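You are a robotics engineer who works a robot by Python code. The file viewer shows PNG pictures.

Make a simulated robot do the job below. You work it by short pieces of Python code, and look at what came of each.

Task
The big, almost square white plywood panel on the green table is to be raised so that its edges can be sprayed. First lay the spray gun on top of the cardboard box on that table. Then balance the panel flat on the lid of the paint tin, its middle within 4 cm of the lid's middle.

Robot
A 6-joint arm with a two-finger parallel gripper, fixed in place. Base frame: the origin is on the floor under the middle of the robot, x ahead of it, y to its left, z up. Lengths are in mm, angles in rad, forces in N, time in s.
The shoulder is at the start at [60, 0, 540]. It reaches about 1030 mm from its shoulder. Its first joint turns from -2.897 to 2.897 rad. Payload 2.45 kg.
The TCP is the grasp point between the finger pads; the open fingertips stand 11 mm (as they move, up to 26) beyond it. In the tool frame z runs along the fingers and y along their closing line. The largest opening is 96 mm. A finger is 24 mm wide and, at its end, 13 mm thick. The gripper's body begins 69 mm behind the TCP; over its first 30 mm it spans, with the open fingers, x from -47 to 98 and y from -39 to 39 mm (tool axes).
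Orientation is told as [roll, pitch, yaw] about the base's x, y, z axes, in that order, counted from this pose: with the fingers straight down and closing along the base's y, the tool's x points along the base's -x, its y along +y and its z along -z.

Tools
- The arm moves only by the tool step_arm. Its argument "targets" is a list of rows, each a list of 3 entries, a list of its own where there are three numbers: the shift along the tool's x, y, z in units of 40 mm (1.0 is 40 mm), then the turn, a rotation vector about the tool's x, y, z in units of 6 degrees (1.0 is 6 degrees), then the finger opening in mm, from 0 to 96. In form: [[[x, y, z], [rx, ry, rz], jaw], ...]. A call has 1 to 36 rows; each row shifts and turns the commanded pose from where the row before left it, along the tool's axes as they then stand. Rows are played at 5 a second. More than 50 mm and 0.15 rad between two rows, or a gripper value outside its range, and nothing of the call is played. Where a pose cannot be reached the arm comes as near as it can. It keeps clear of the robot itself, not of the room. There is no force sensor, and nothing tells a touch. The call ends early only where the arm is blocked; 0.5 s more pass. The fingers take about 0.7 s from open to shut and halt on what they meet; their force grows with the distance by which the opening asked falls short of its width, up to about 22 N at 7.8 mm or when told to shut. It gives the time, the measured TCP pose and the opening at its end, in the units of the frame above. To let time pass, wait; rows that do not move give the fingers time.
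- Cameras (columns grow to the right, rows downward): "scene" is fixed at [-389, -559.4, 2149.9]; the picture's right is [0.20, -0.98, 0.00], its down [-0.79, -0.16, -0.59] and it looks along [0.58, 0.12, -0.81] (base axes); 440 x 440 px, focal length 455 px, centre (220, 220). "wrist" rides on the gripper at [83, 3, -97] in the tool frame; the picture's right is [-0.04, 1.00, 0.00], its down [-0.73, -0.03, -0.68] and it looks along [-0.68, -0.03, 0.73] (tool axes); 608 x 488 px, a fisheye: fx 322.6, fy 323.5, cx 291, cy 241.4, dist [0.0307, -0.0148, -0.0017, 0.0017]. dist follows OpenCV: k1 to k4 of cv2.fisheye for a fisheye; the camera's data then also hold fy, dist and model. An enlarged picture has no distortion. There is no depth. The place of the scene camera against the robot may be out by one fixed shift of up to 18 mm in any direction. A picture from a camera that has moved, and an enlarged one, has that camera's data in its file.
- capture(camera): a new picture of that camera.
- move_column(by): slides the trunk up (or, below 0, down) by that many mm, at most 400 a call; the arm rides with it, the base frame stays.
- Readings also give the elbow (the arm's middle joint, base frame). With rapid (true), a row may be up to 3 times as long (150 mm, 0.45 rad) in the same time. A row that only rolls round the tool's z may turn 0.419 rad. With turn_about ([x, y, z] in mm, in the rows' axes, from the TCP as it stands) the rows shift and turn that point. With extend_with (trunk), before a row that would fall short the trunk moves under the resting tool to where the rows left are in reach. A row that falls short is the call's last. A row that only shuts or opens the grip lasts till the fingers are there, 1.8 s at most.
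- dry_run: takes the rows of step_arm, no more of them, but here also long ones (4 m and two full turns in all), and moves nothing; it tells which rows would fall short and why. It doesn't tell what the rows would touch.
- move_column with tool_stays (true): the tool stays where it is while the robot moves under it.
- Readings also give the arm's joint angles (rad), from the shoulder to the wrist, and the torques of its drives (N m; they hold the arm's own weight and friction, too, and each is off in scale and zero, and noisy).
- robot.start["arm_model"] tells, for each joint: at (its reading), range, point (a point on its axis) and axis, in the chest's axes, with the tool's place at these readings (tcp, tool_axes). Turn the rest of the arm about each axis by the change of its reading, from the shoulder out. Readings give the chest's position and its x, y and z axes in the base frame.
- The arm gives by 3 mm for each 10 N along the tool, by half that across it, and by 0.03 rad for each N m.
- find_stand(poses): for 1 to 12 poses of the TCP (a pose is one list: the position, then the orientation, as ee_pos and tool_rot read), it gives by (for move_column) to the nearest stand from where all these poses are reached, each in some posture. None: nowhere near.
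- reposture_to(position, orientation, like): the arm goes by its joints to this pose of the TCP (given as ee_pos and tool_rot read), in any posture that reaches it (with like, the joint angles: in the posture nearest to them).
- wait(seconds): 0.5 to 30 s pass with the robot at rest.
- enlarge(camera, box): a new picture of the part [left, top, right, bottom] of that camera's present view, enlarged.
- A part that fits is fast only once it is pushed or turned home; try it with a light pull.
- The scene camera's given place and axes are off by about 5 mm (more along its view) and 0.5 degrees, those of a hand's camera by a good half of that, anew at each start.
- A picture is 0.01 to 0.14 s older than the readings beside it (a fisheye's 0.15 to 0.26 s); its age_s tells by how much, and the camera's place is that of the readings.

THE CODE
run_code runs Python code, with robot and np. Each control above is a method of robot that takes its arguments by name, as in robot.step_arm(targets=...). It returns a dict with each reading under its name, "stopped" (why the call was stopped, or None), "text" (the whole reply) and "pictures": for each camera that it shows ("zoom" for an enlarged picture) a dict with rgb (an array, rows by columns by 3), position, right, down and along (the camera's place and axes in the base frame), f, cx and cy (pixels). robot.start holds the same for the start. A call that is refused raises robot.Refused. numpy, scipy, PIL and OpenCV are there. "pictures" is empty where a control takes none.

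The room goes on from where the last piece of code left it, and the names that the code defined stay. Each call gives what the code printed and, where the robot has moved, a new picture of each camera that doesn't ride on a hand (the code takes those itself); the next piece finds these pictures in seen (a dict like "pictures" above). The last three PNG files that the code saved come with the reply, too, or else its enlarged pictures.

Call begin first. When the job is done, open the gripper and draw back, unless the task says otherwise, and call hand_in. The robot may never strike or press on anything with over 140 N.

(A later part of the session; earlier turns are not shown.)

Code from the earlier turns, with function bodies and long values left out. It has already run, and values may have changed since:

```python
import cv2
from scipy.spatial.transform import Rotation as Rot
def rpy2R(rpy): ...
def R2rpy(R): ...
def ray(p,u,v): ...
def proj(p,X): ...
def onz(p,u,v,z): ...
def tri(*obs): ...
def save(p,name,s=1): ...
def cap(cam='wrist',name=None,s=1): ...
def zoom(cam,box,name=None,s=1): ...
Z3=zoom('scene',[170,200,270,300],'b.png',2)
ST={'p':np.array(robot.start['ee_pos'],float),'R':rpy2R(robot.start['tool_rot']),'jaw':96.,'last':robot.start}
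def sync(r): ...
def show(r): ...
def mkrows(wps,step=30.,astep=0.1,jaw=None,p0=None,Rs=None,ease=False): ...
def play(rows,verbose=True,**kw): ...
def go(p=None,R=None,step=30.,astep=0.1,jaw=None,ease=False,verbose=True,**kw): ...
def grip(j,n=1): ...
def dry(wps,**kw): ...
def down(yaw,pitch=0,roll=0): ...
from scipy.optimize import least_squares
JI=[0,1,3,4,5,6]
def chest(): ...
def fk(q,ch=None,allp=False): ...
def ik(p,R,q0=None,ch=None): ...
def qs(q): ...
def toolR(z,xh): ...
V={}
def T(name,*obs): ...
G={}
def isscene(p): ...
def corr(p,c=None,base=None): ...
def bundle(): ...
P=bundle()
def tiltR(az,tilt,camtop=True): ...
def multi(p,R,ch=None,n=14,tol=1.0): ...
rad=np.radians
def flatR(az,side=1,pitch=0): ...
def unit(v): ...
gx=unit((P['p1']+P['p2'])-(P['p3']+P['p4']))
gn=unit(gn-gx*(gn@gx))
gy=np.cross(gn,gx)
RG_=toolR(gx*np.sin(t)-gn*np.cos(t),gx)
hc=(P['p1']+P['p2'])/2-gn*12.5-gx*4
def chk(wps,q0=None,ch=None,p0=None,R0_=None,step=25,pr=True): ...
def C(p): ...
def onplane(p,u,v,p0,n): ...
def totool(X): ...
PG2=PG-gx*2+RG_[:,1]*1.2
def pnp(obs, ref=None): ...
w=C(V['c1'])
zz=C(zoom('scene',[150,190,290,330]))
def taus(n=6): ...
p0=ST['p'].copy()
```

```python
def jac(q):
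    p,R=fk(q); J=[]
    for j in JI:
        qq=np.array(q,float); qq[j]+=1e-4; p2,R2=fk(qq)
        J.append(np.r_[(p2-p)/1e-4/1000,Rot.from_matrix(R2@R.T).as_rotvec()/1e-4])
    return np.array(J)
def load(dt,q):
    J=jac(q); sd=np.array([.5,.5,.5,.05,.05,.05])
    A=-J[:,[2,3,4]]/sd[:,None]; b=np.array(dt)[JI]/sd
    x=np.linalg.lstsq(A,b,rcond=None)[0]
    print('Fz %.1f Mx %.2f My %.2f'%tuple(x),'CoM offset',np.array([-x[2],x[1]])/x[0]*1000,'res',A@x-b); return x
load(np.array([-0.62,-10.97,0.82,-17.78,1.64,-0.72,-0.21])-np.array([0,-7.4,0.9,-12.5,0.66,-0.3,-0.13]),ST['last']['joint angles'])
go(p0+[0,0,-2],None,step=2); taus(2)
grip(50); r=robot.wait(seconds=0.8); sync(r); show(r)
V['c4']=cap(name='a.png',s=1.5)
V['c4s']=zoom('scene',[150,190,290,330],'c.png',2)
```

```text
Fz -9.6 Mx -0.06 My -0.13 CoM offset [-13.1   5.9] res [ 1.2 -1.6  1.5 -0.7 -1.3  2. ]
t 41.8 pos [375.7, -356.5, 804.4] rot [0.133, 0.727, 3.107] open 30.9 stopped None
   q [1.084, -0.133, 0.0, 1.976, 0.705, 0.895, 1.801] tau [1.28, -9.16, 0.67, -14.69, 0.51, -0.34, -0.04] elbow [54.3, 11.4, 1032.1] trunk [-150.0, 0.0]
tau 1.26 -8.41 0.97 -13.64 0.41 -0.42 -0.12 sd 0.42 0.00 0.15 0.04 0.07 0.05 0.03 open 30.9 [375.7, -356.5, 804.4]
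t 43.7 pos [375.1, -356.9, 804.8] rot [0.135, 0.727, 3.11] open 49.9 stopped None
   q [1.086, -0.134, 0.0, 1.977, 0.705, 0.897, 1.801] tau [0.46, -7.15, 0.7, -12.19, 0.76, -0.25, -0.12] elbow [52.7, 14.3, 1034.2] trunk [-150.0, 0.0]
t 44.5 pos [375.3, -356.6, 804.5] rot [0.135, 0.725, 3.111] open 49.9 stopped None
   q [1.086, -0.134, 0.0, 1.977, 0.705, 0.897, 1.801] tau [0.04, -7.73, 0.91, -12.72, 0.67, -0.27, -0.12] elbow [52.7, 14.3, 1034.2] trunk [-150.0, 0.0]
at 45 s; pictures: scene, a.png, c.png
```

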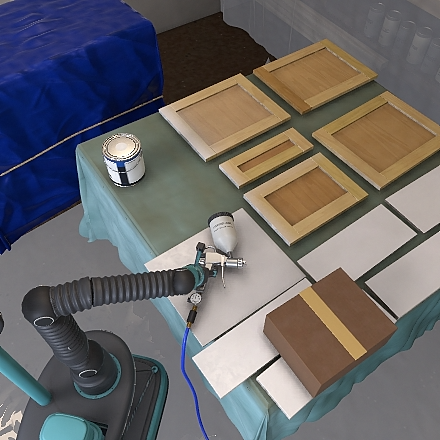

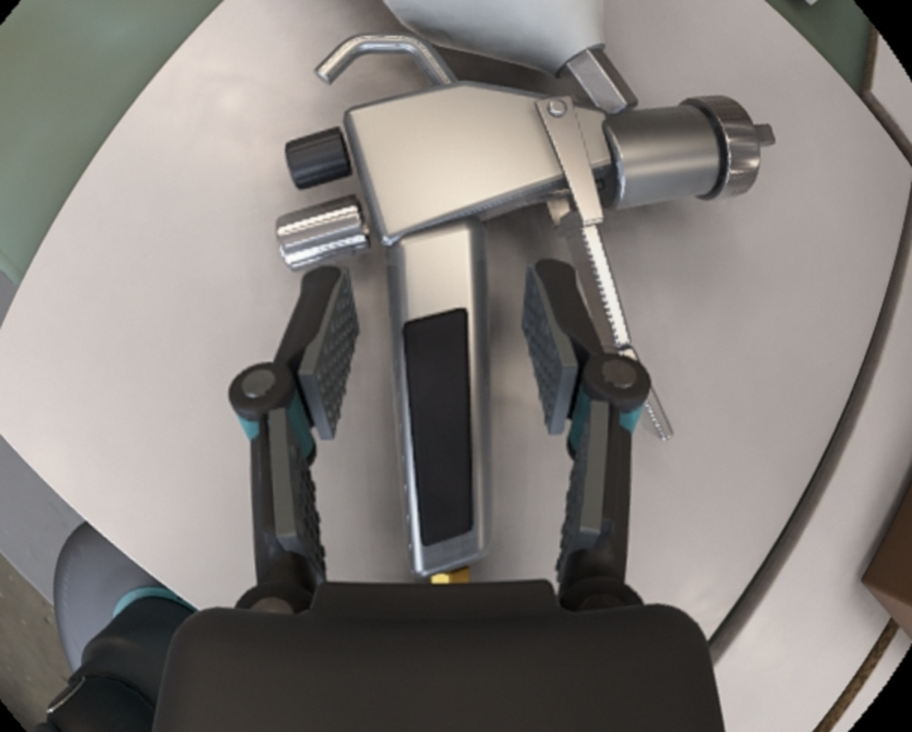

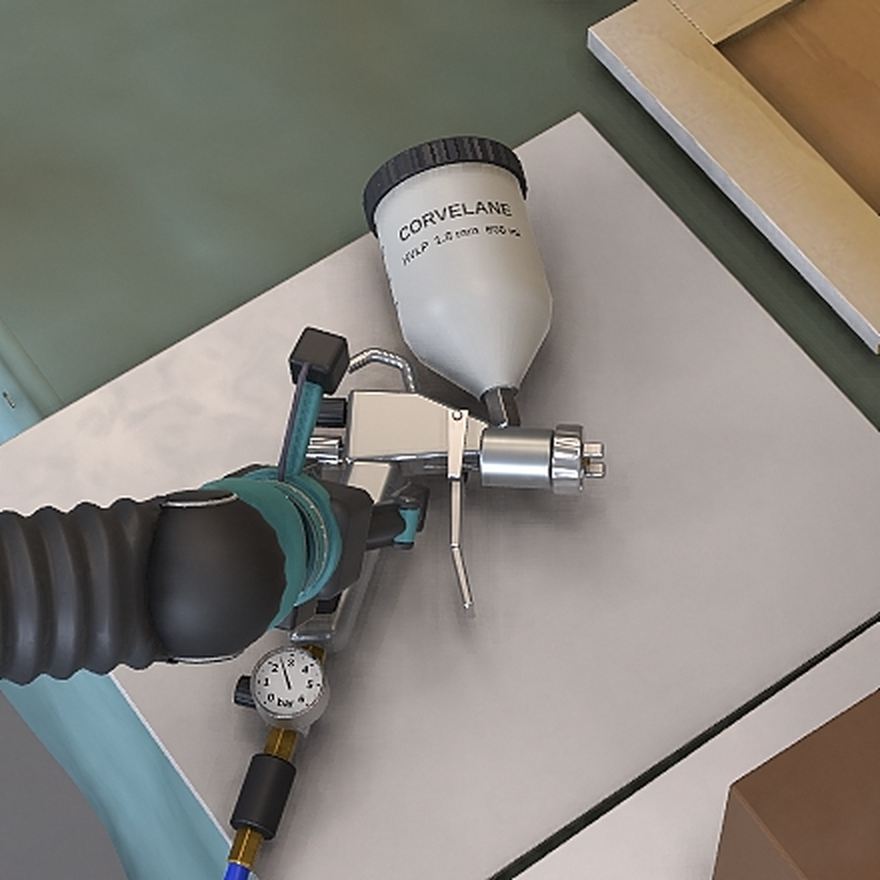

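```python
w=C(V['c4']); zz=C(V['c4s'])
x=pnp([(w,'pivot',557,107,1.5),(w,'p1',467,308,1.5),(w,'p2',403,322,1.5),(w,'p3',474,531,1.5),(w,'p4',423,545,1.5),(w,'trig',669,436,1.5),(w,'trigb',626,347,1.5),(w,'hook',323,75,1.5),(zz,'gauge',288,682,2),(zz,'pivot',456,414,2)])
dR=Rot.from_rotvec(x[3:]).as_matrix()
RG2=dR@RG_; PG3=dR@(PG2-hc)+hc+x[:3]+RG2[:,2]*2-dR@gx*2
print(PG3,R2rpy(RG2)*1000)
go(PG3+[0,0,20],RG2,step=8); go(PG3,RG2,step=6)
V['d0']=cap(name='a.png',s=1.5)
grip(0,3); taus(4)
V['d1']=cap(name='b.png',s=1.5)
```

```text
shift [-3.3 -3.4  0.5] rot deg (gx,gy,gn) [ 0.5 -0.3  1.9] rms 1.0
[ 374.4 -359.1  781.6] [ 118.8  725.  3129.2]
t 45.1 pos [373.6, -359.3, 801.8] rot [0.116, 0.723, 3.12] open 49.9 stopped None
   q [1.098, -0.12, 0.0, 1.969, 0.716, 0.925, 1.773] tau [0.51, -7.37, 0.71, -12.98, 0.74, -0.22, -0.17] elbow [56.8, 10.0, 1032.9] trunk [-150.0, 0.0]
t 46.4 pos [375.3, -358.7, 780.5] rot [0.117, 0.722, 3.128] open 49.9 stopped None
   q [1.094, -0.106, 0.0, 2.007, 0.745, 0.888, 1.723] tau [-0.43, -7.83, 0.69, -12.67, 0.6, -0.24, -0.08] elbow [58.1, 0.3, 1030.5] trunk [-150.0, 0.0]
t 47.6 pos [374.0, -358.6, 781.2] rot [0.117, 0.722, 3.128] open 31.4 stopped None
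   q [1.096, -0.106, 0.0, 2.007, 0.745, 0.89, 1.721] tau [-0.11, -7.89, 0.69, -12.36, 0.69, -0.13, -0.13] elbow [58.1, 0.3, 1030.5] trunk [-150.0, 0.0]
tau -0.14 -7.91 1.04 -12.11 0.65 -0.11 -0.12 sd 0.24 0.13 0.06 0.03 0.03 0.02 0.03 open 31.4 [374.0, -358.6, 781.2]
at 50 s; pictures: scene, a.png, b.png
```

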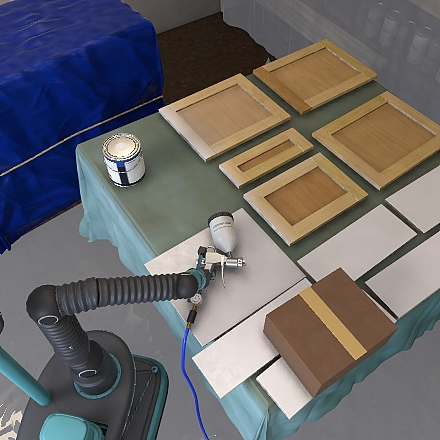

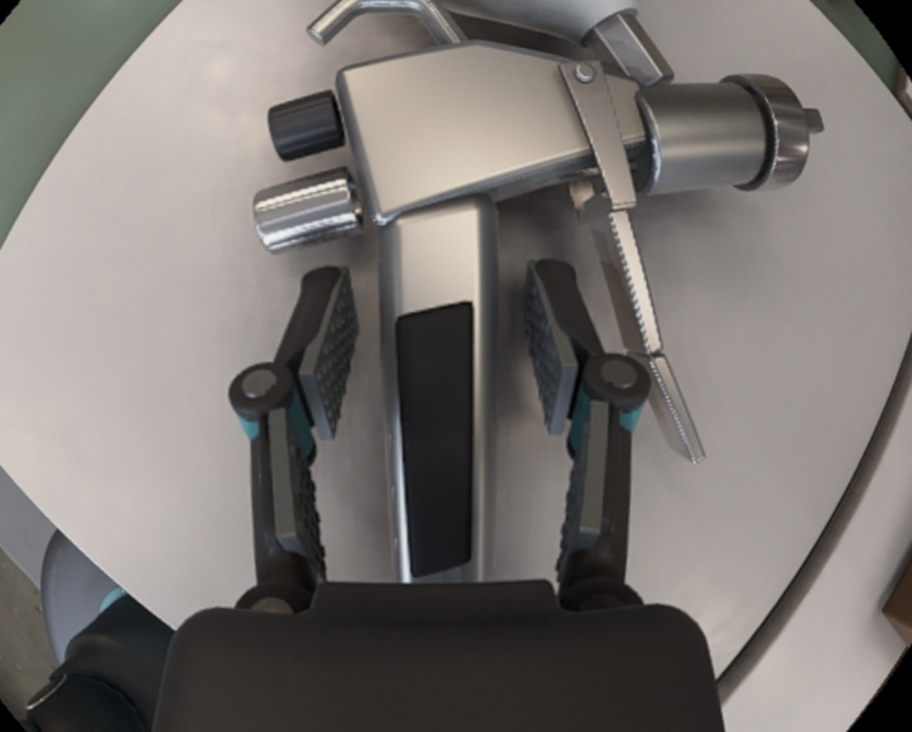

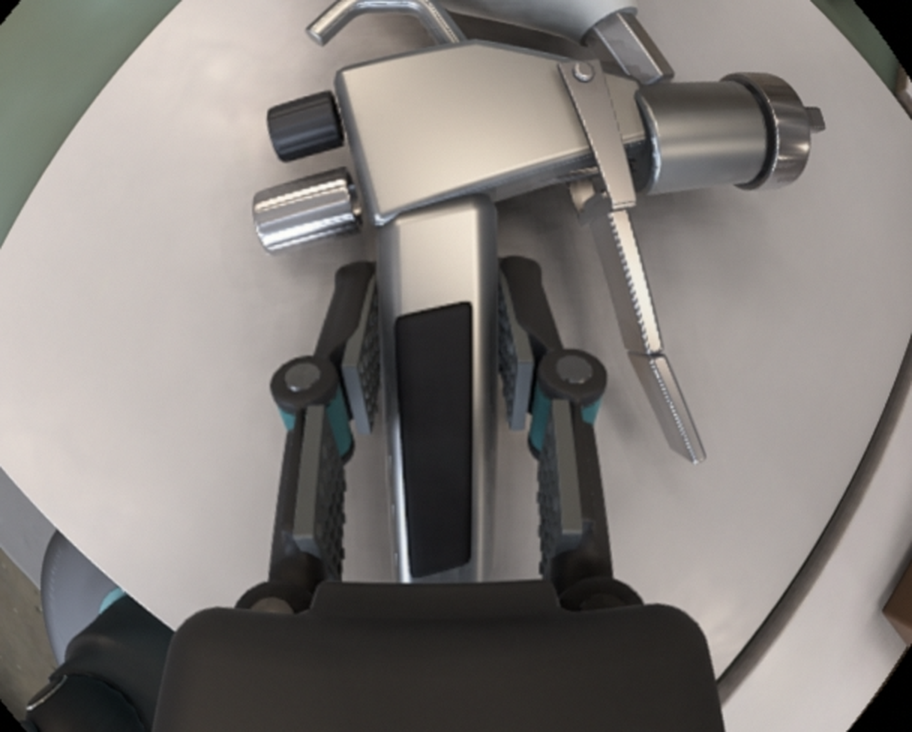

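```python
def rel(d,step=10,verbose=True,n0=0):
    return play(mkrows([(ST['p']+np.array(d,float),None)],step=step)+[[[0,0,0],[0,0,0],ST['jaw']]]*n0,verbose)
for i in range(5):
    r=rel([0,0,3],step=1.5,verbose=False); print(r['t'],r['ee_pos'],r['opening'],r['joint torques'])
    if r['opening']>32.5: break
taus(4)
V['d2']=cap(name='a.png',s=1.5)
V['d2s']=zoom('scene',[150,190,290,330],'c.png',2)
```

```text
50.4 [375.7, -359.7, 781.5] 31.4 [-0.84, -10.74, 0.86, -16.87, 1.68, -0.42, -0.21]
51.3 [376.6, -358.5, 784.9] 31.4 [0.06, -12.15, 0.84, -17.35, 1.73, -0.66, -0.25]
52.5 [375.2, -359.2, 789.1] 31.4 [0.12, -12.51, 1.09, -17.58, 1.79, -0.65, -0.2]
53.4 [375.8, -358.0, 793.1] 31.4 [0.67, -11.6, 0.69, -18.71, 1.71, -0.59, -0.19]
54.1 [376.0, -357.9, 795.3] 31.4 [-0.4, -12.41, 1.07, -18.04, 1.81, -0.79, -0.18]
tau -0.13 -12.09 0.84 -18.10 1.77 -0.71 -0.18 sd 0.18 0.17 0.12 0.09 0.03 0.02 0.04 open 31.4 [376.1, -358.0, 795.4]
at 56 s; pictures: scene, a.png, c.png
```

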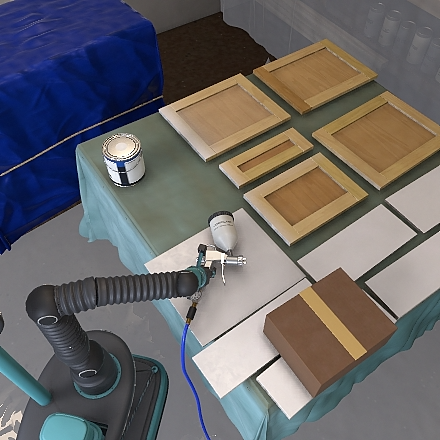

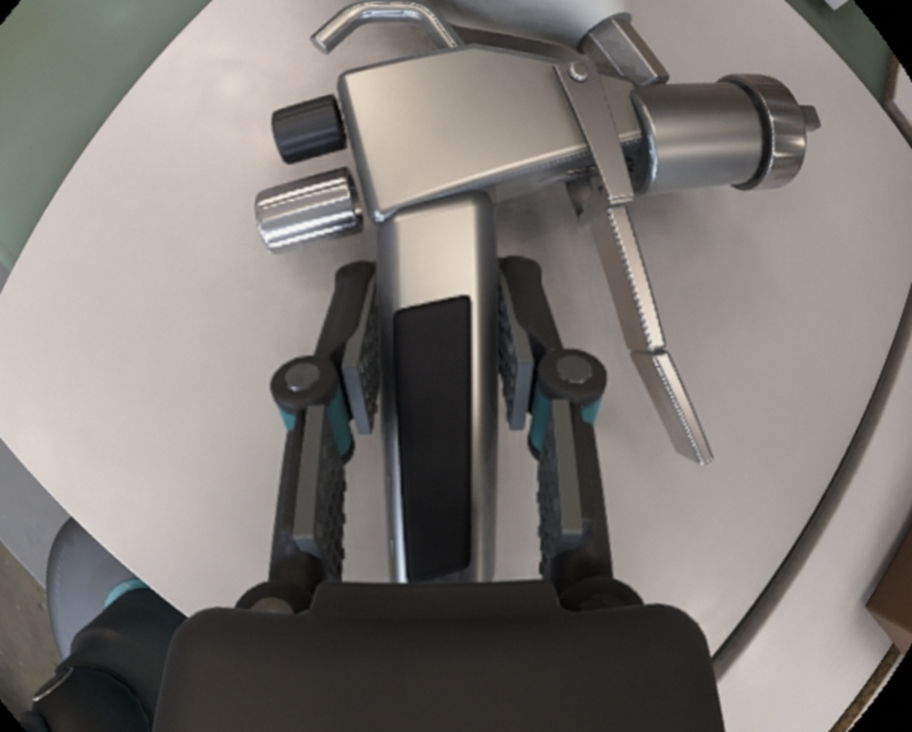

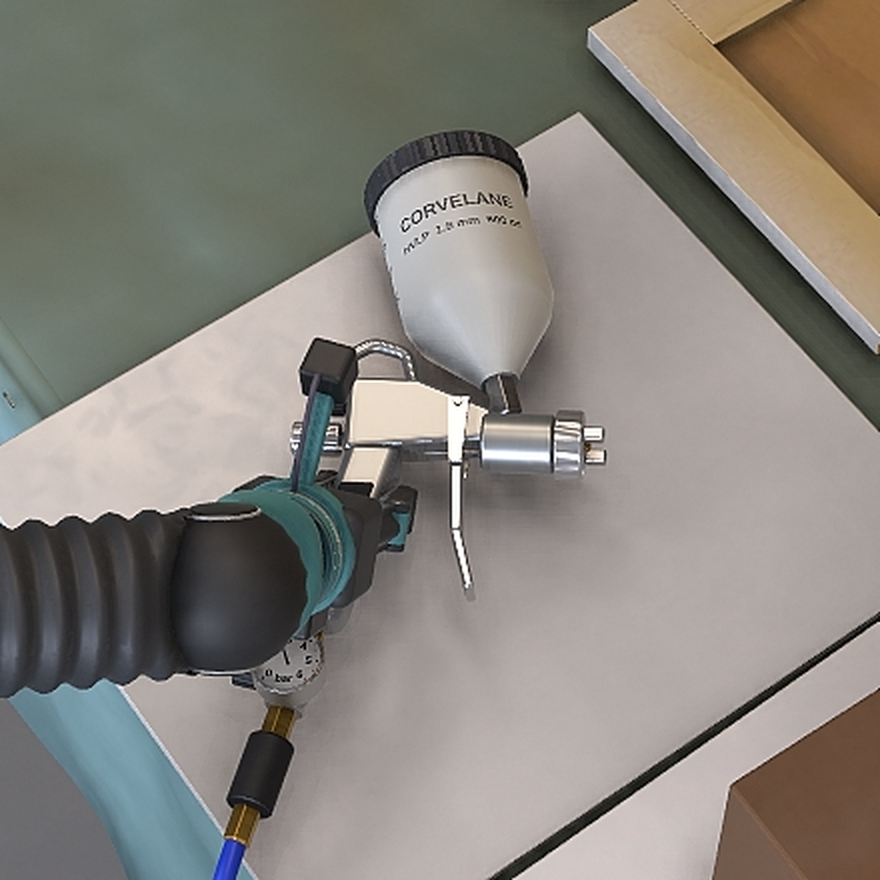

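```python
w=C(V['d2']); zz=C(V['d2s'])
x=pnp([(w,'pivot',578,71,1.5),(w,'p1',470,295,1.5),(w,'p2',394,311,1.5),(w,'trig',706,462,1.5),(w,'trigb',658,351,1.5),(w,'hook',319,46,1.5),(zz,'gauge',288,660,2),(zz,'pivot',458,402,2)])
load(np.array([-0.13,-12.09,0.84,-18.10,1.77,-0.71,-0.18])-np.array([0,-7.7,0.9,-12.5,0.68,-0.25,-0.12]),ST['last']['joint angles'])
for i in range(4):
    r=rel([0,0,5],step=1.5,verbose=False); print(r['t'],r['ee_pos'],r['opening'],r['joint torques'])
    if r['opening']>32.5: break
tt=taus(4)
load(tt-np.array([0,-7.5,0.9,-12.5,0.68,-0.28,-0.12]),ST['last']['joint angles'])
V['d3']=cap(name='a.png',s=1.5)
V['d3s']=zoom('scene',[150,190,290,330],'c.png',2)
```

```text
shift [-1.6 -3.8 15. ] rot deg (gx,gy,gn) [-0.5  3.3  2.3] rms 1.3
Fz -10.8 Mx 0.03 My -0.15 CoM offset [-13.5  -2.8] res [ 0.3 -1.1  1.1 -0.1 -0.3  0.5]
57.1 [375.8, -359.1, 799.6] 31.4 [0.62, -11.92, 1.01, -18.25, 1.67, -0.7, -0.18]
58.2 [375.6, -359.1, 804.2] 31.4 [-0.39, -11.96, 0.45, -18.01, 1.78, -0.65, -0.18]
59.3 [374.7, -358.7, 809.4] 31.4 [0.46, -12.96, 0.76, -19.16, 2.28, -0.8, -0.15]
60.6 [376.0, -357.9, 814.8] 31.4 [-0.25, -13.11, 0.87, -19.91, 2.24, -0.84, -0.18]
tau -0.06 -12.80 0.86 -19.58 2.24 -0.89 -0.15 sd 0.23 0.15 0.16 0.06 0.02 0.02 0.04 open 31.4 [376.0, -358.0, 814.8]
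Fz -13.4 Mx -0.06 My 0.01 CoM offset [0.4 4.5] res [ 0.1 -1.6  1.6 -0.4 -0.9  1.4]
at 63 s; pictures: scene, a.png, c.png
```

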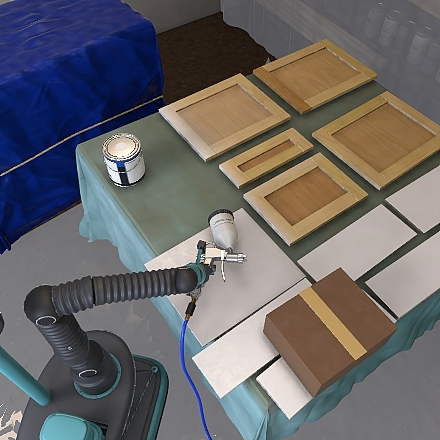

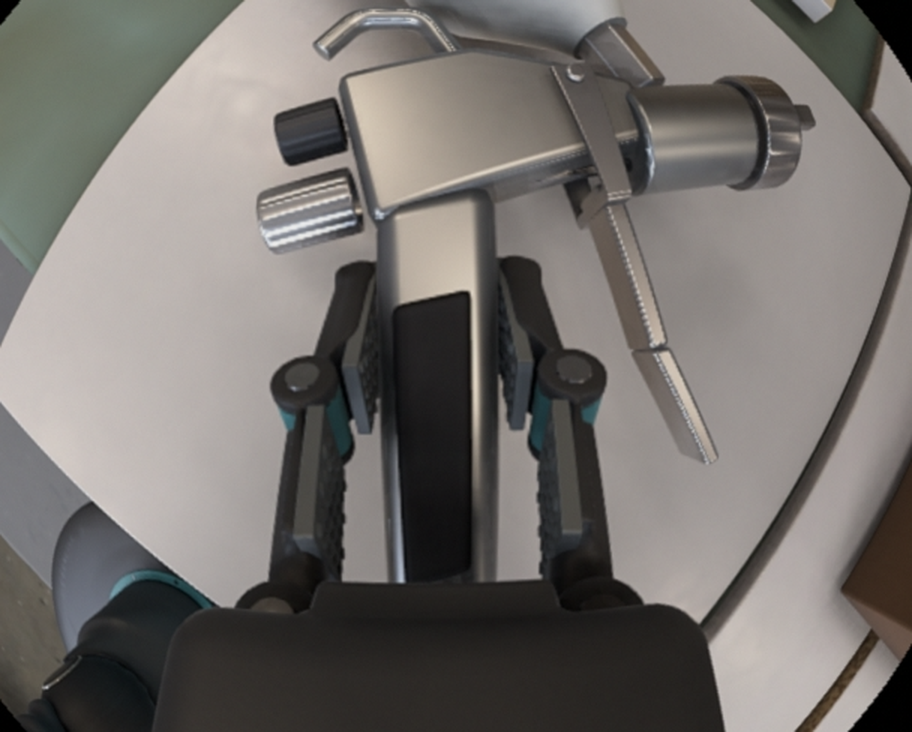

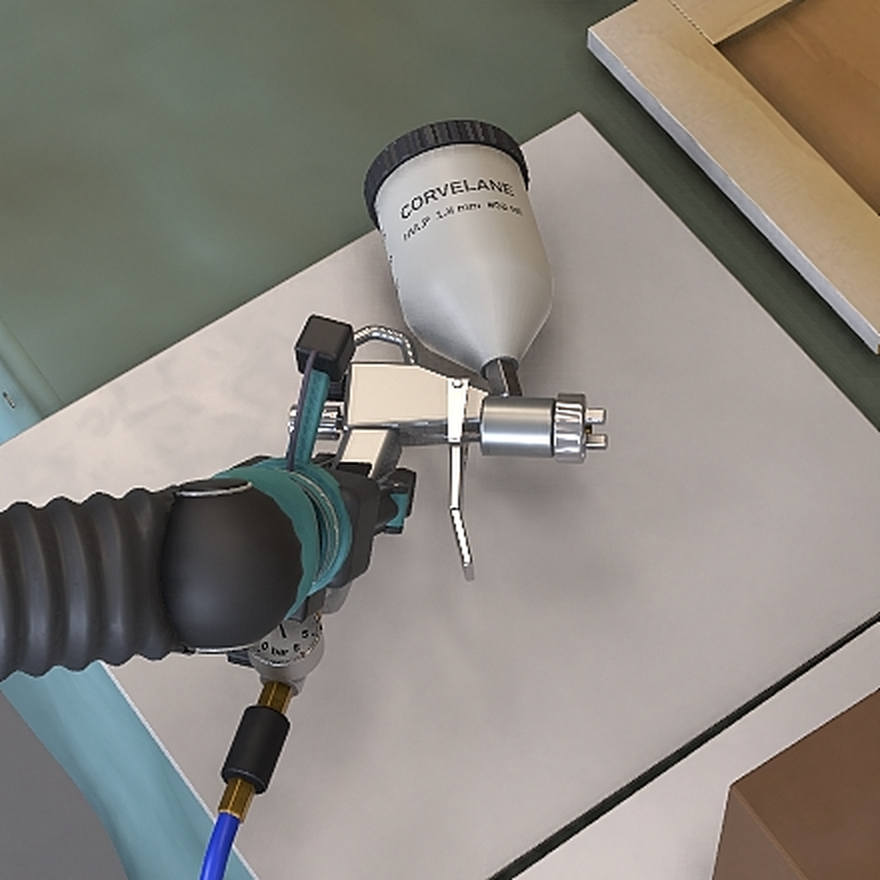

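```python
w=C(V['d3']); zz=C(V['d3s'])
x=pnp([(w,'pivot',575,73,1.5),(w,'p1',470,291,1.5),(w,'p2',393,307,1.5),(w,'trig',712,462,1.5),(w,'trigb',661,348,1.5),(w,'hook',321,50,1.5),(zz,'gauge',284,636,2),(zz,'pivot',458,384,2)])
TOOL3=(ST['p'].copy(),ST['R'].copy()); X3=x
r=rel([0,0,22],step=2.5)
tt=taus(6)
V['d4']=cap(name='a.png',s=1.5)
def shiftcheck(a,b,box=(200,20,500,300)):
    A=cv2.cvtColor(a['rgb'],cv2.COLOR_RGB2GRAY);B=cv2.cvtColor(b['rgb'],cv2.COLOR_RGB2GRAY)
    pts=np.array([[383,49],[313,194],[262,205],[214,33],[441,232],[474,308],[255,143],[500,55]],np.float32).reshape(-1,1,2)
    n,s_,e=cv2.calcOpticalFlowPyrLK(A,B,pts,None,winSize=(15,15),maxLevel=2)
    print((n-pts).reshape(-1,2).T)
shiftcheck(V['d3'],V['d4'])
```

```text
shift [-1.9 -3.2 34.6] rot deg (gx,gy,gn) [-1.   6.2  2.4] rms 1.2
t 64.8 pos [375.9, -357.6, 835.0] rot [0.119, 0.724, 3.135] open 31.4 stopped None
   q [1.098, -0.127, 0.0, 1.883, 0.679, 1.0, 1.833] tau [-0.29, -12.16, 0.61, -19.35, 2.4, -0.92, -0.14] elbow [53.6, 13.3, 1031.7] trunk [-150.0, 0.0]
tau -0.19 -12.73 0.92 -19.73 2.29 -0.98 -0.18 sd 0.15 0.10 0.14 0.16 0.02 0.02 0.02 open 31.4 [375.5, -357.2, 835.5]
[[ 0.   0.  -0.1  0.  -0.1 -0.   0.  -0.1]
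 [ 0.   0.1  0.  -0.  -0.  -0.1  0.1  0.1]]
at 68 s; pictures: scene, a.png
```

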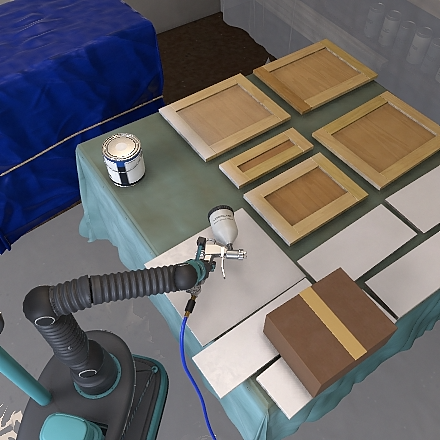

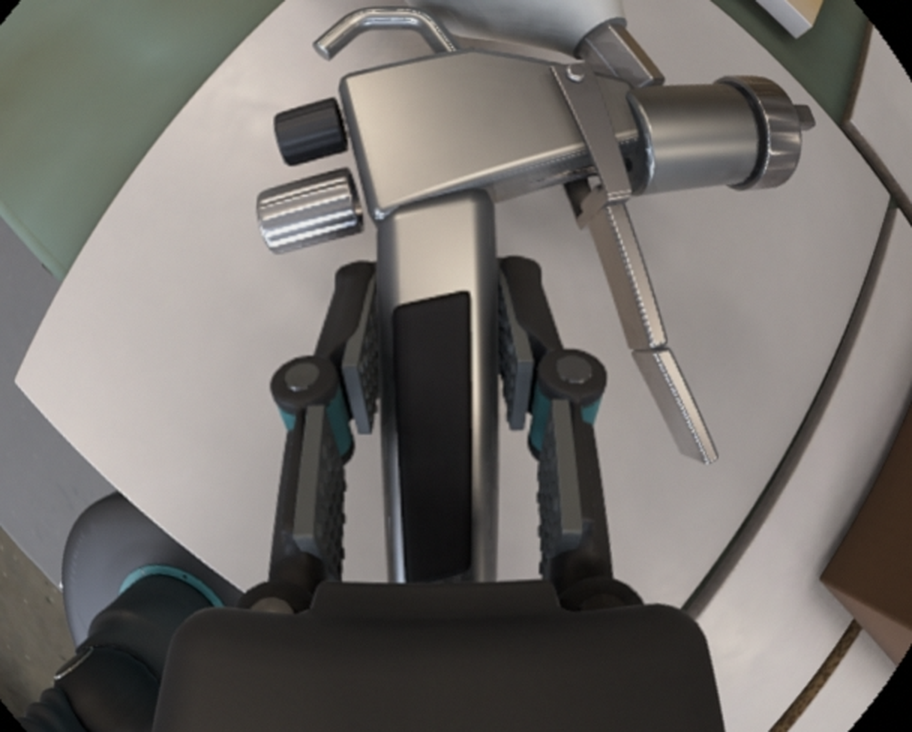

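```python
R3=Rot.from_rotvec(X3[3:]).as_matrix()
def gun_in_tool(X0): return TOOL3[1].T@(R3@(np.array(X0,float)-hc)+hc+X3[:3]-TOOL3[0])
Rgt=TOOL3[1].T@R3   # original gun axes in tool
bc=(P['bx1']+P['bx3'])/2; bl=unit((P['bx3']-P['bx0'])*[1,1,0]); bw=np.cross([0,0,1],bl)
print(bc,np.degrees(np.arctan2(bl[1],bl[0])))
def Rz(a): return Rot.from_euler('z',a).as_matrix()
def placepose(azg,s,lat,dz,pitch=0):
    Xref=np.array([403,-361.5,747.5]); Rg=Rz(rad(azg+7.3))@Rot.from_rotvec(-rad(pitch)*np.array([np.sin(rad(7.3)),np.cos(rad(7.3)),0])).as_matrix()
    Xt=np.array([bc[0],bc[1],889+dz])+bl*s+bw*lat
    Rt=Rg@Rgt.T; return Xt-Rt@gun_in_tool(Xref),Rt
for azg,s,lat in((-45,0,25),(-48,-5,25),(-45,-40,25)):
    print(azg,s,lat)
    pu,Ru=placepose(azg,s,lat,20); pd_,Rd=placepose(azg,s,lat,0)
    p1_,R1_=placepose(-12,0,0,0)
    chk([([376,-358,965],R1_),([290,-560,970],Ru),(pu,Ru),(pd_,Rd)])
print(onz(C(seen['scene']),212,438,0),onz(C(seen['scene']),212,438,300))
```

```text
[ 227.7 -773.9  888.6] -44.99756549986956
-45 0 25
[ 376. -358.  965.] [1.11 -0.16 0.00 1.62 0.65 1.14 2.09] err 0.0 maxdq 0.06
[ 290. -560.  970.] [1.30 0.09 0.00 1.34 0.41 0.97 2.49] err 0.0 maxdq 0.07
[ 229.7 -735.5  941. ] [1.47 0.57 0.00 0.72 0.49 1.17 2.38] err 0.0 maxdq 0.14
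[ 229.7 -735.5  921. ] [1.47 0.54 0.00 0.83 0.51 1.10 2.34] err 0.0 maxdq 0.11
-48 -5 25
[ 376. -358.  965.] [1.11 -0.16 0.00 1.62 0.65 1.14 2.09] err 0.0 maxdq 0.06
[ 290. -560.  970.] [1.28 0.08 0.00 1.35 0.35 0.94 2.56] err 0.0 maxdq 0.08
[ 227.3 -731.1  941. ] [1.46 0.53 0.00 0.79 0.46 1.12 2.43] err 0.0 maxdq 0.12
[ 227.3 -731.1  921. ] [1.46 0.50 0.00 0.89 0.48 1.05 2.39] err 0.0 maxdq 0.10
-45 -40 25
[ 376. -358.  965.] [1.11 -0.16 0.00 1.62 0.65 1.14 2.09] err 0.0 maxdq 0.06
[ 290. -560.  970.] [1.30 0.09 0.00 1.34 0.41 0.97 2.49] err 0.0 maxdq 0.07
[ 201.4 -707.2  941. ] [1.52 0.45 0.00 0.92 0.54 1.12 2.30] err 0.0 maxdq 0.10
[ 201.4 -707.2  921. ] [1.52 0.43 0.00 1.00 0.55 1.07 2.26] err 0.0 maxdq 0.08
[  10.2 -441.5    0. ] [ -45.  -458.3  300. ]
at 68 s; pictures: none, as the robot has not moved
```

```python
pu,Ru=placepose(-45,2,25,22); pd_,Rd=placepose(-45,2,25,0); p1_,R1_=placepose(-12,0,0,0)
go([376,-358,965],R1_,step=8,astep=0.02,ease=True)
V['d5']=cap(name='a.png'); shiftcheck(V['d4'],V['d5']); taus(2)
```

```text
t 73.4 pos [375.7, -359.6, 966.3] rot [0.111, 0.83, 3.02] open 31.4 stopped None
   q [1.107, -0.157, 0.0, 1.616, 0.648, 1.138, 2.096] tau [0.59, -12.33, 1.0, -19.06, 2.29, -1.64, -0.17] elbow [49.3, 25.1, 1030.8] trunk [-150.0, 0.0]
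[[   6.5    0.4    0.1 -248.4    0.1   -0.3   -0.   -37.3]
 [  11.8    0.2   -0.   163.6   -0.5   -1.    -0.2  -25. ]]
tau 0.01 -11.85 0.75 -19.75 2.31 -1.58 -0.14 sd 0.07 0.11 0.01 0.04 0.00 0.03 0.03 open 31.4 [375.6, -359.7, 966.0]
at 75 s; pictures: scene, a.png
```

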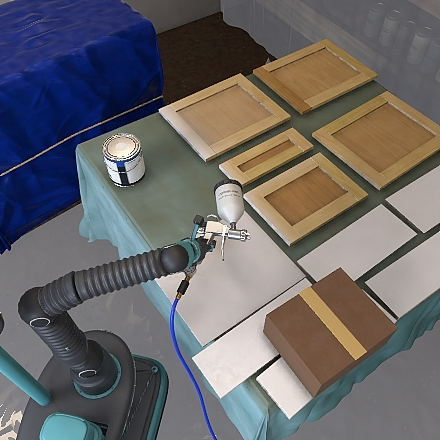

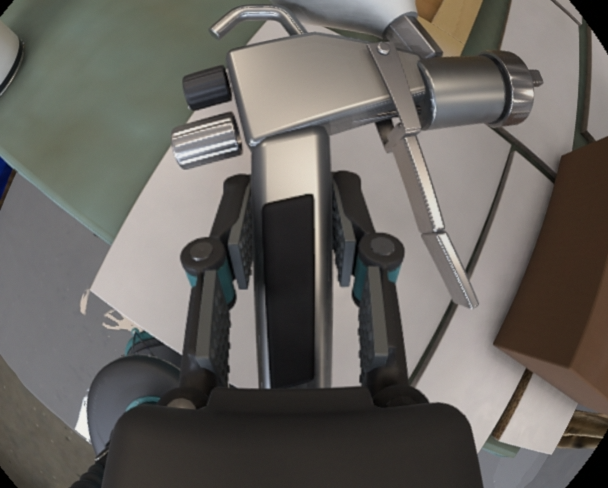

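```python
_,Rm=placepose(-32,0,0,0)
chk([([255,-560,975],Rm),(pu+[-20,20,12],Ru),(pu,Ru)])
go([255,-560,975],Rm,step=12,astep=0.03,ease=True)
V['d6']=cap(name='a.png'); shiftcheck(V['d5'],V['d6']); taus(2)
zoom('scene',[140,220,360,440],'b.png',2)
```

```text
[ 255. -560.  975.] [1.44 0.13 0.00 1.27 0.63 1.17 2.14] err 0.0 maxdq 0.05
[ 211.1 -716.9  955. ] [1.50 0.51 0.00 0.79 0.51 1.18 2.36] err 0.0 maxdq 0.11
[ 231.1 -736.9  943. ] [1.47 0.58 0.00 0.70 0.49 1.18 2.39] err 0.0 maxdq 0.09
t 81.5 pos [255.7, -558.9, 975.4] rot [0.111, 0.832, 2.672] open 31.4 stopped None
   q [1.44, 0.133, 0.0, 1.274, 0.632, 1.169, 2.14] tau [-0.69, -19.42, 0.95, -19.89, 2.2, -1.59, -0.18] elbow [73.2, -94.0, 1022.5] trunk [-150.0, 0.0]
[[  0.1  -0.3  -1.1  -0.  -25.2  63.9   0.2  38.9]
 [  0.2  -0.3   0.9  -0.2 -41.   82.4  -0.3  -8.4]]
tau -0.08 -19.66 0.95 -19.63 2.27 -1.71 -0.16 sd 0.18 0.10 0.02 0.13 0.00 0.02 0.01 open 31.4 [255.7, -559.0, 975.2]
at 83 s; pictures: scene, a.png, b.png
```

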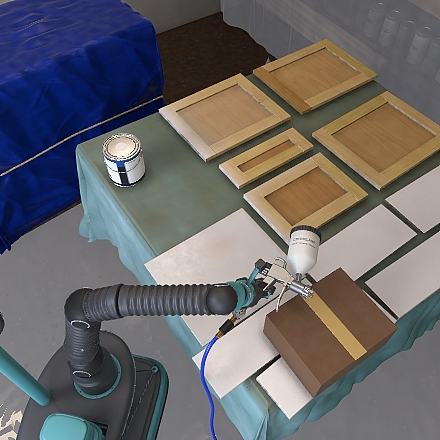

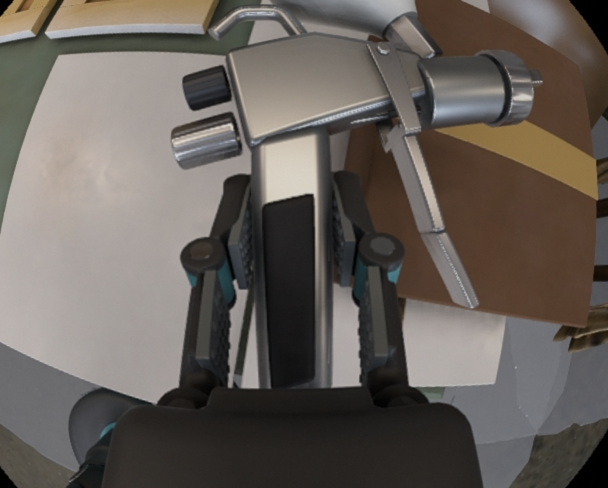

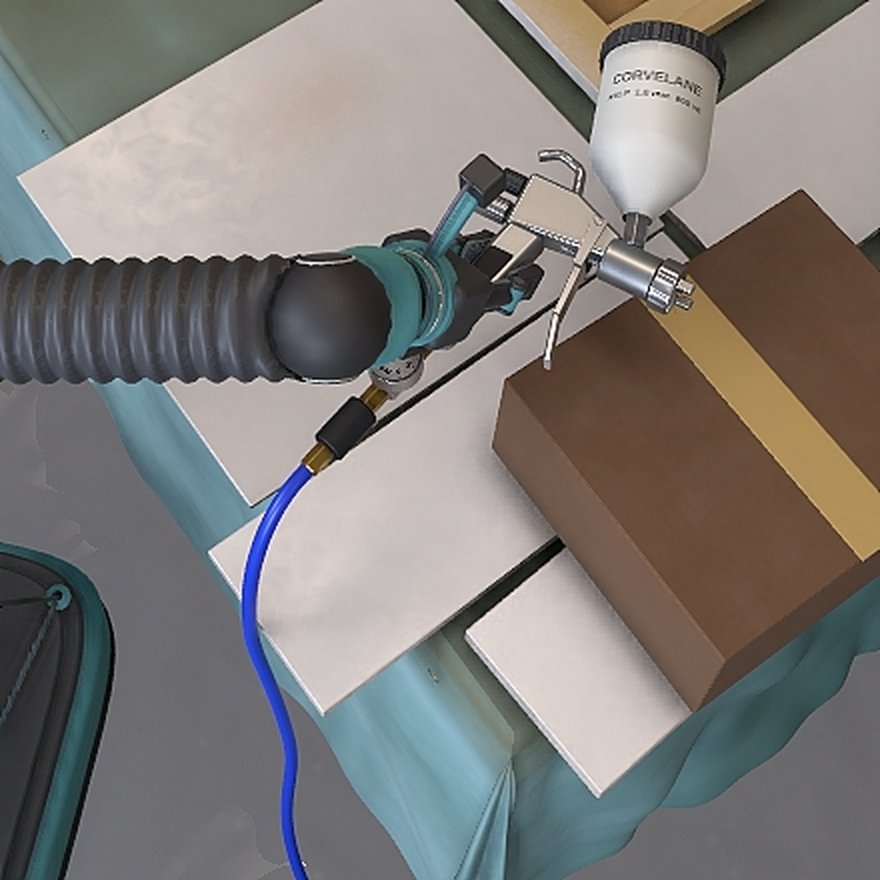

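```python
go(pu+[-20,20,12],Ru,step=12,astep=0.03,ease=True)
go(pu,Ru,step=6,ease=True)
V['d7']=cap(name='a.png',s=1.5); tb=taus(4)
zoom('scene',[180,220,400,440],'b.png',2)
```

```text
t 87.5 pos [209.1, -716.1, 952.6] rot [0.103, 0.836, 2.439] open 31.4 stopped None
   q [1.504, 0.501, 0.0, 0.798, 0.517, 1.175, 2.351] tau [-0.46, -29.05, 1.13, -19.17, 1.88, -2.12, -0.21] elbow [74.3, -234.6, 959.0] trunk [-150.0, 0.0]
t 90.2 pos [230.5, -738.3, 945.6] rot [0.111, 0.826, 2.44] open 31.4 stopped None
   q [1.47, 0.586, 0.0, 0.672, 0.478, 1.194, 2.407] tau [-0.63, -29.69, 1.28, -19.39, 1.7, -2.23, -0.17] elbow [85.8, -260.7, 938.5] trunk [-150.0, 0.0]
tau -0.26 -30.35 0.81 -19.15 1.77 -2.26 -0.22 sd 0.14 0.25 0.04 0.10 0.02 0.01 0.02 open 31.4 [230.6, -738.3, 945.5]
at 92 s; pictures: scene, a.png, b.png
```

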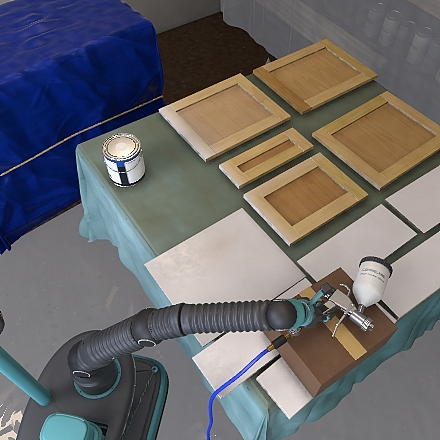

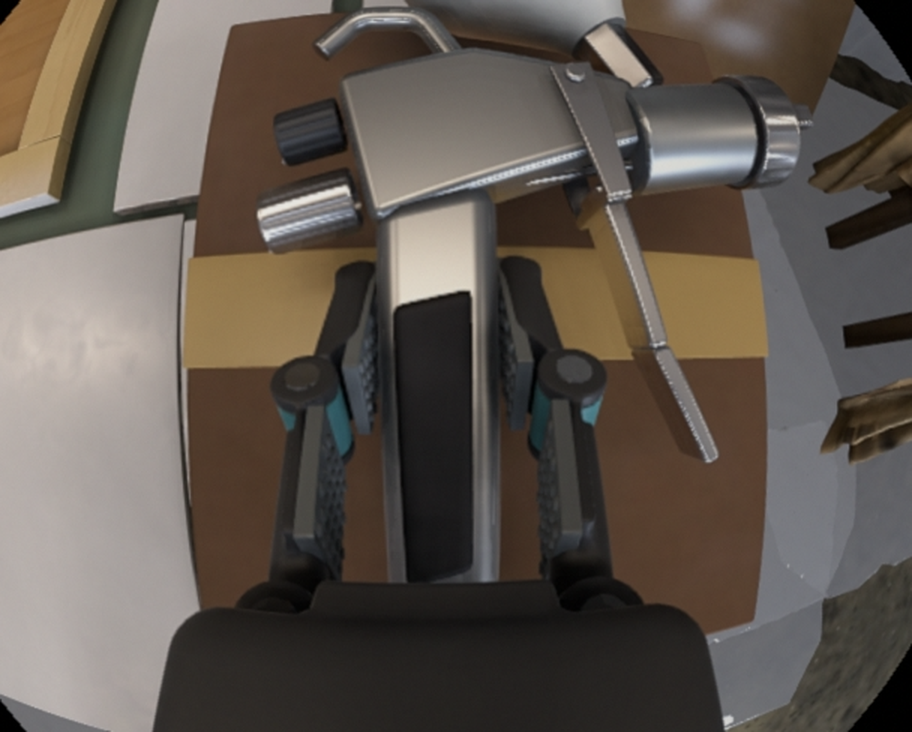

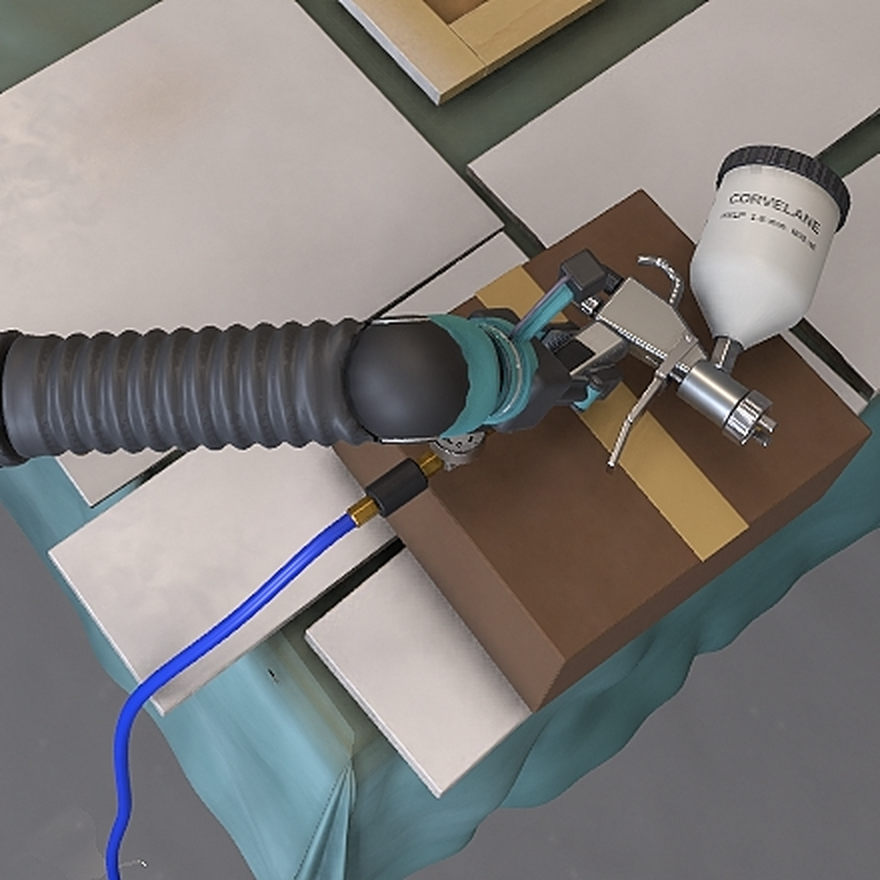

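```python
z3=C(Z3)
cs=(onz(z3,599/2,340/2,797)+onz(z3,389/2,378/2,791))/2; lid=(onz(z3,571/2,165/2,799)+onz(z3,341/2,200/2,793))/2
print('cyl start',cs,np.linalg.norm(onz(z3,599/2,340/2,797)-onz(z3,389/2,378/2,791)),'lid',lid)
def gunnow(X0): return ST['p']+ST['R']@gun_in_tool(X0)
def inbox(X): d=X-np.array([bc[0],bc[1],889]); return np.array([d@bl,d@bw,d[2]])
for n,X in dict(cs=cs,lid=lid,gauge=P['gauge'],reg=P['gauge']-gn*26,noz=G['noz'],hb=(P['p3']+P['p4'])/2-gx*18-gn*24).items(): print(n,inbox(gunnow(X)))
w=C(V['d7'])
for uv in[(231,26),(700,42),(754,620),(199,605),(188,258),(757,259)]: print(uv,inbox(onz(w,uv[0]/1.5,uv[1]/1.5,889)))
```

```text
cyl start [ 511.7 -401.2  794. ] 87.34267200413692 lid [ 595.  -368.9  796. ]
cs [115.3  -3.   70.5]
lid [194.2  39.2  72. ]
gauge [-132.7   29.3   74. ]
reg [-130.8   26.7   48.2]
noz [ 44.1 -88.1  74.8]
hb [-100.2   25.9   38.1]
(231, 26) [149.5 127.    0. ]
(700, 42) [ 151.6 -124.7    0. ]
(754, 620) [-152.3 -124.6    0. ]
(199, 605) [-123.4  128.8    0. ]
(188, 258) [ 22.1 129.7   0. ]
(757, 259) [  22.2 -127.2    0. ]
at 92 s; pictures: none, as the robot has not moved
```

```python
r=rel([0,0,-14],step=3)
for i in range(7):
    r=rel([0,0,-3],step=1.5,verbose=False); print(r['t'],r['ee_pos'],r['tool_rot'],r['opening'],r['joint torques'])
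    if r['joint torques'][3]>-13.0: break
taus(3)
V['d8']=cap(name='a.png',s=1.5)
zoom('scene',[240,240,420,420],'b.png',2)
```

```text
t 93.6 pos [230.7, -738.0, 930.6] rot [0.11, 0.824, 2.44] open 31.4 stopped None
   q [1.47, 0.564, 0.0, 0.75, 0.487, 1.147, 2.379] tau [-0.83, -29.7, 0.6, -19.85, 1.71, -2.13, -0.12] elbow [84.1, -255.1, 946.9] trunk [-150.0, 0.0]
94.4 [231.3, -737.2, 929.3] [0.11, 0.824, 2.44] 31.4 [-0.78, -29.68, 0.87, -19.76, 1.75, -2.1, -0.19]
95.1 [230.6, -737.0, 926.2] [0.111, 0.823, 2.44] 31.4 [-0.62, -29.27, 0.88, -19.82, 1.74, -2.09, -0.15]
95.7 [230.4, -738.0, 923.8] [0.117, 0.836, 2.445] 31.4 [-0.03, -28.09, 0.89, -18.74, 1.56, -1.6, -0.15]
96.4 [229.2, -737.4, 922.3] [0.118, 0.844, 2.444] 31.4 [-0.59, -25.66, 1.15, -16.06, 1.4, -1.46, -0.11]
97.1 [230.1, -736.6, 919.5] [0.122, 0.852, 2.449] 31.4 [-0.61, -24.07, 0.78, -15.28, 1.16, -1.38, -0.2]
97.8 [230.2, -737.1, 919.5] [0.129, 0.853, 2.447] 31.4 [-0.24, -20.8, 1.11, -12.62, 0.73, -0.51, -0.16]
tau 0.02 -19.83 0.94 -10.85 0.30 -0.25 -0.14 sd 0.13 0.30 0.23 0.17 0.13 0.15 0.03 open 31.4 [230.2, -737.0, 919.3]
at 99 s; pictures: scene, a.png, b.png
```

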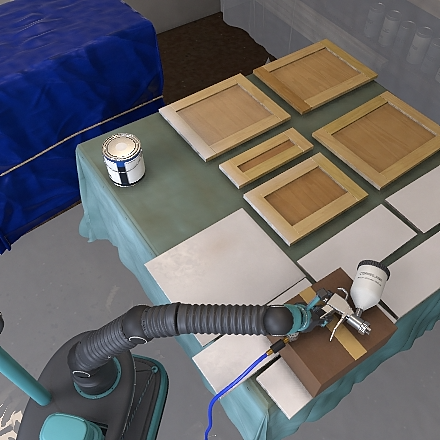

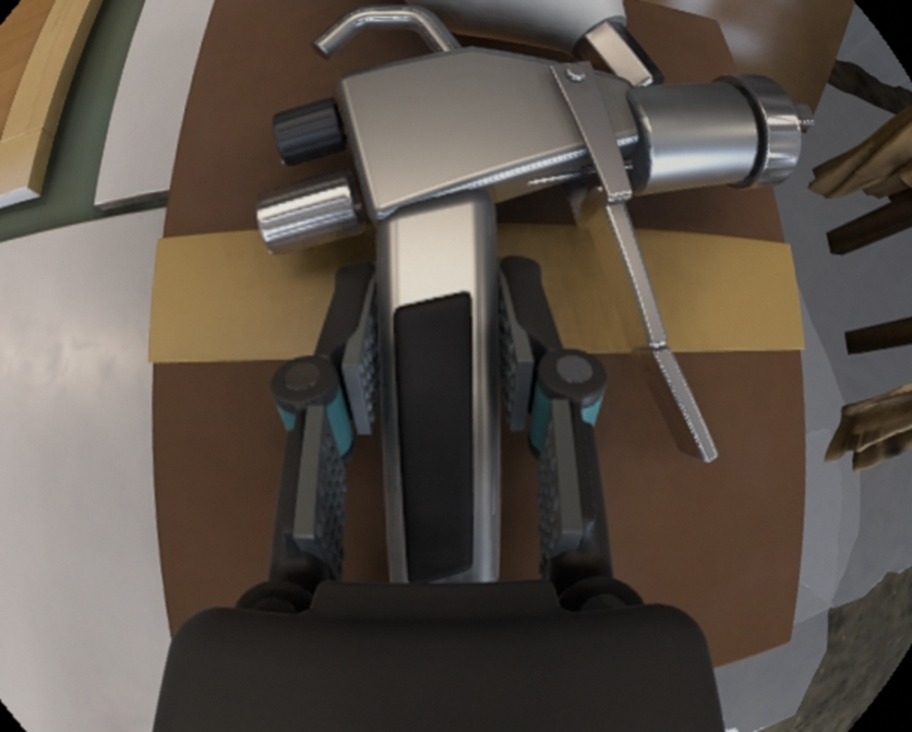

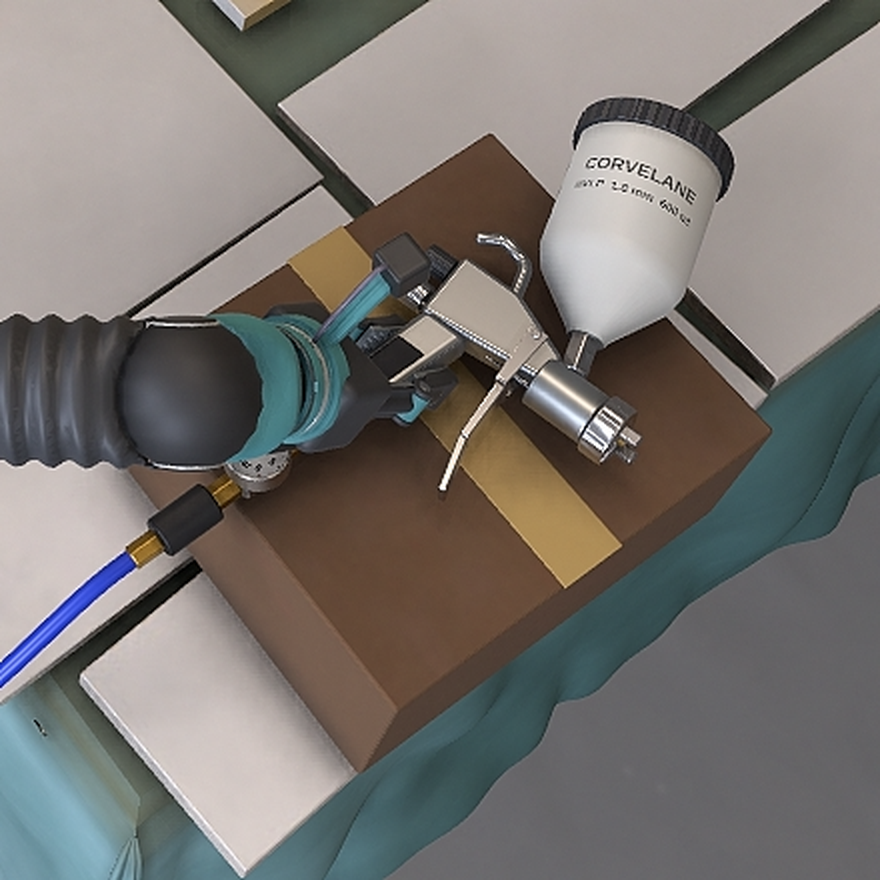

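```python
grip(37,3); taus(3)
V['e0']=cap(name='a.png',s=1.5)
grip(47,2); taus(3)
V['e1']=cap(name='b.png',s=1.5)
zoom('scene',[240,240,420,420],'c.png',2)
```

```text
t 100.5 pos [230.0, -737.2, 916.2] rot [0.111, 0.829, 2.437] open 36.8 stopped None
   q [1.47, 0.541, 0.0, 0.836, 0.504, 1.089, 2.349] tau [-0.57, -18.93, 0.93, -10.16, 0.14, -0.13, -0.2] elbow [85.8, -247.3, 950.7] trunk [-150.0, 0.0]
tau -0.32 -19.28 0.82 -9.94 0.18 -0.18 -0.17 sd 0.14 0.08 0.21 0.21 0.02 0.02 0.02 open 36.8 [230.0, -737.2, 916.2]
t 103.0 pos [229.7, -737.2, 915.9] rot [0.107, 0.831, 2.434] open 46.9 stopped None
   q [1.47, 0.539, 0.0, 0.838, 0.506, 1.087, 2.347] tau [-0.91, -19.3, 0.82, -10.53, 0.31, -0.21, -0.19] elbow [85.8, -247.3, 950.7] trunk [-150.0, 0.0]
tau -0.75 -19.94 0.59 -10.29 0.29 -0.25 -0.18 sd 0.13 0.04 0.01 0.11 0.03 0.02 0.03 open 46.9 [229.7, -737.2, 915.9]
at 105 s; pictures: scene, a.png, b.png, c.png
```

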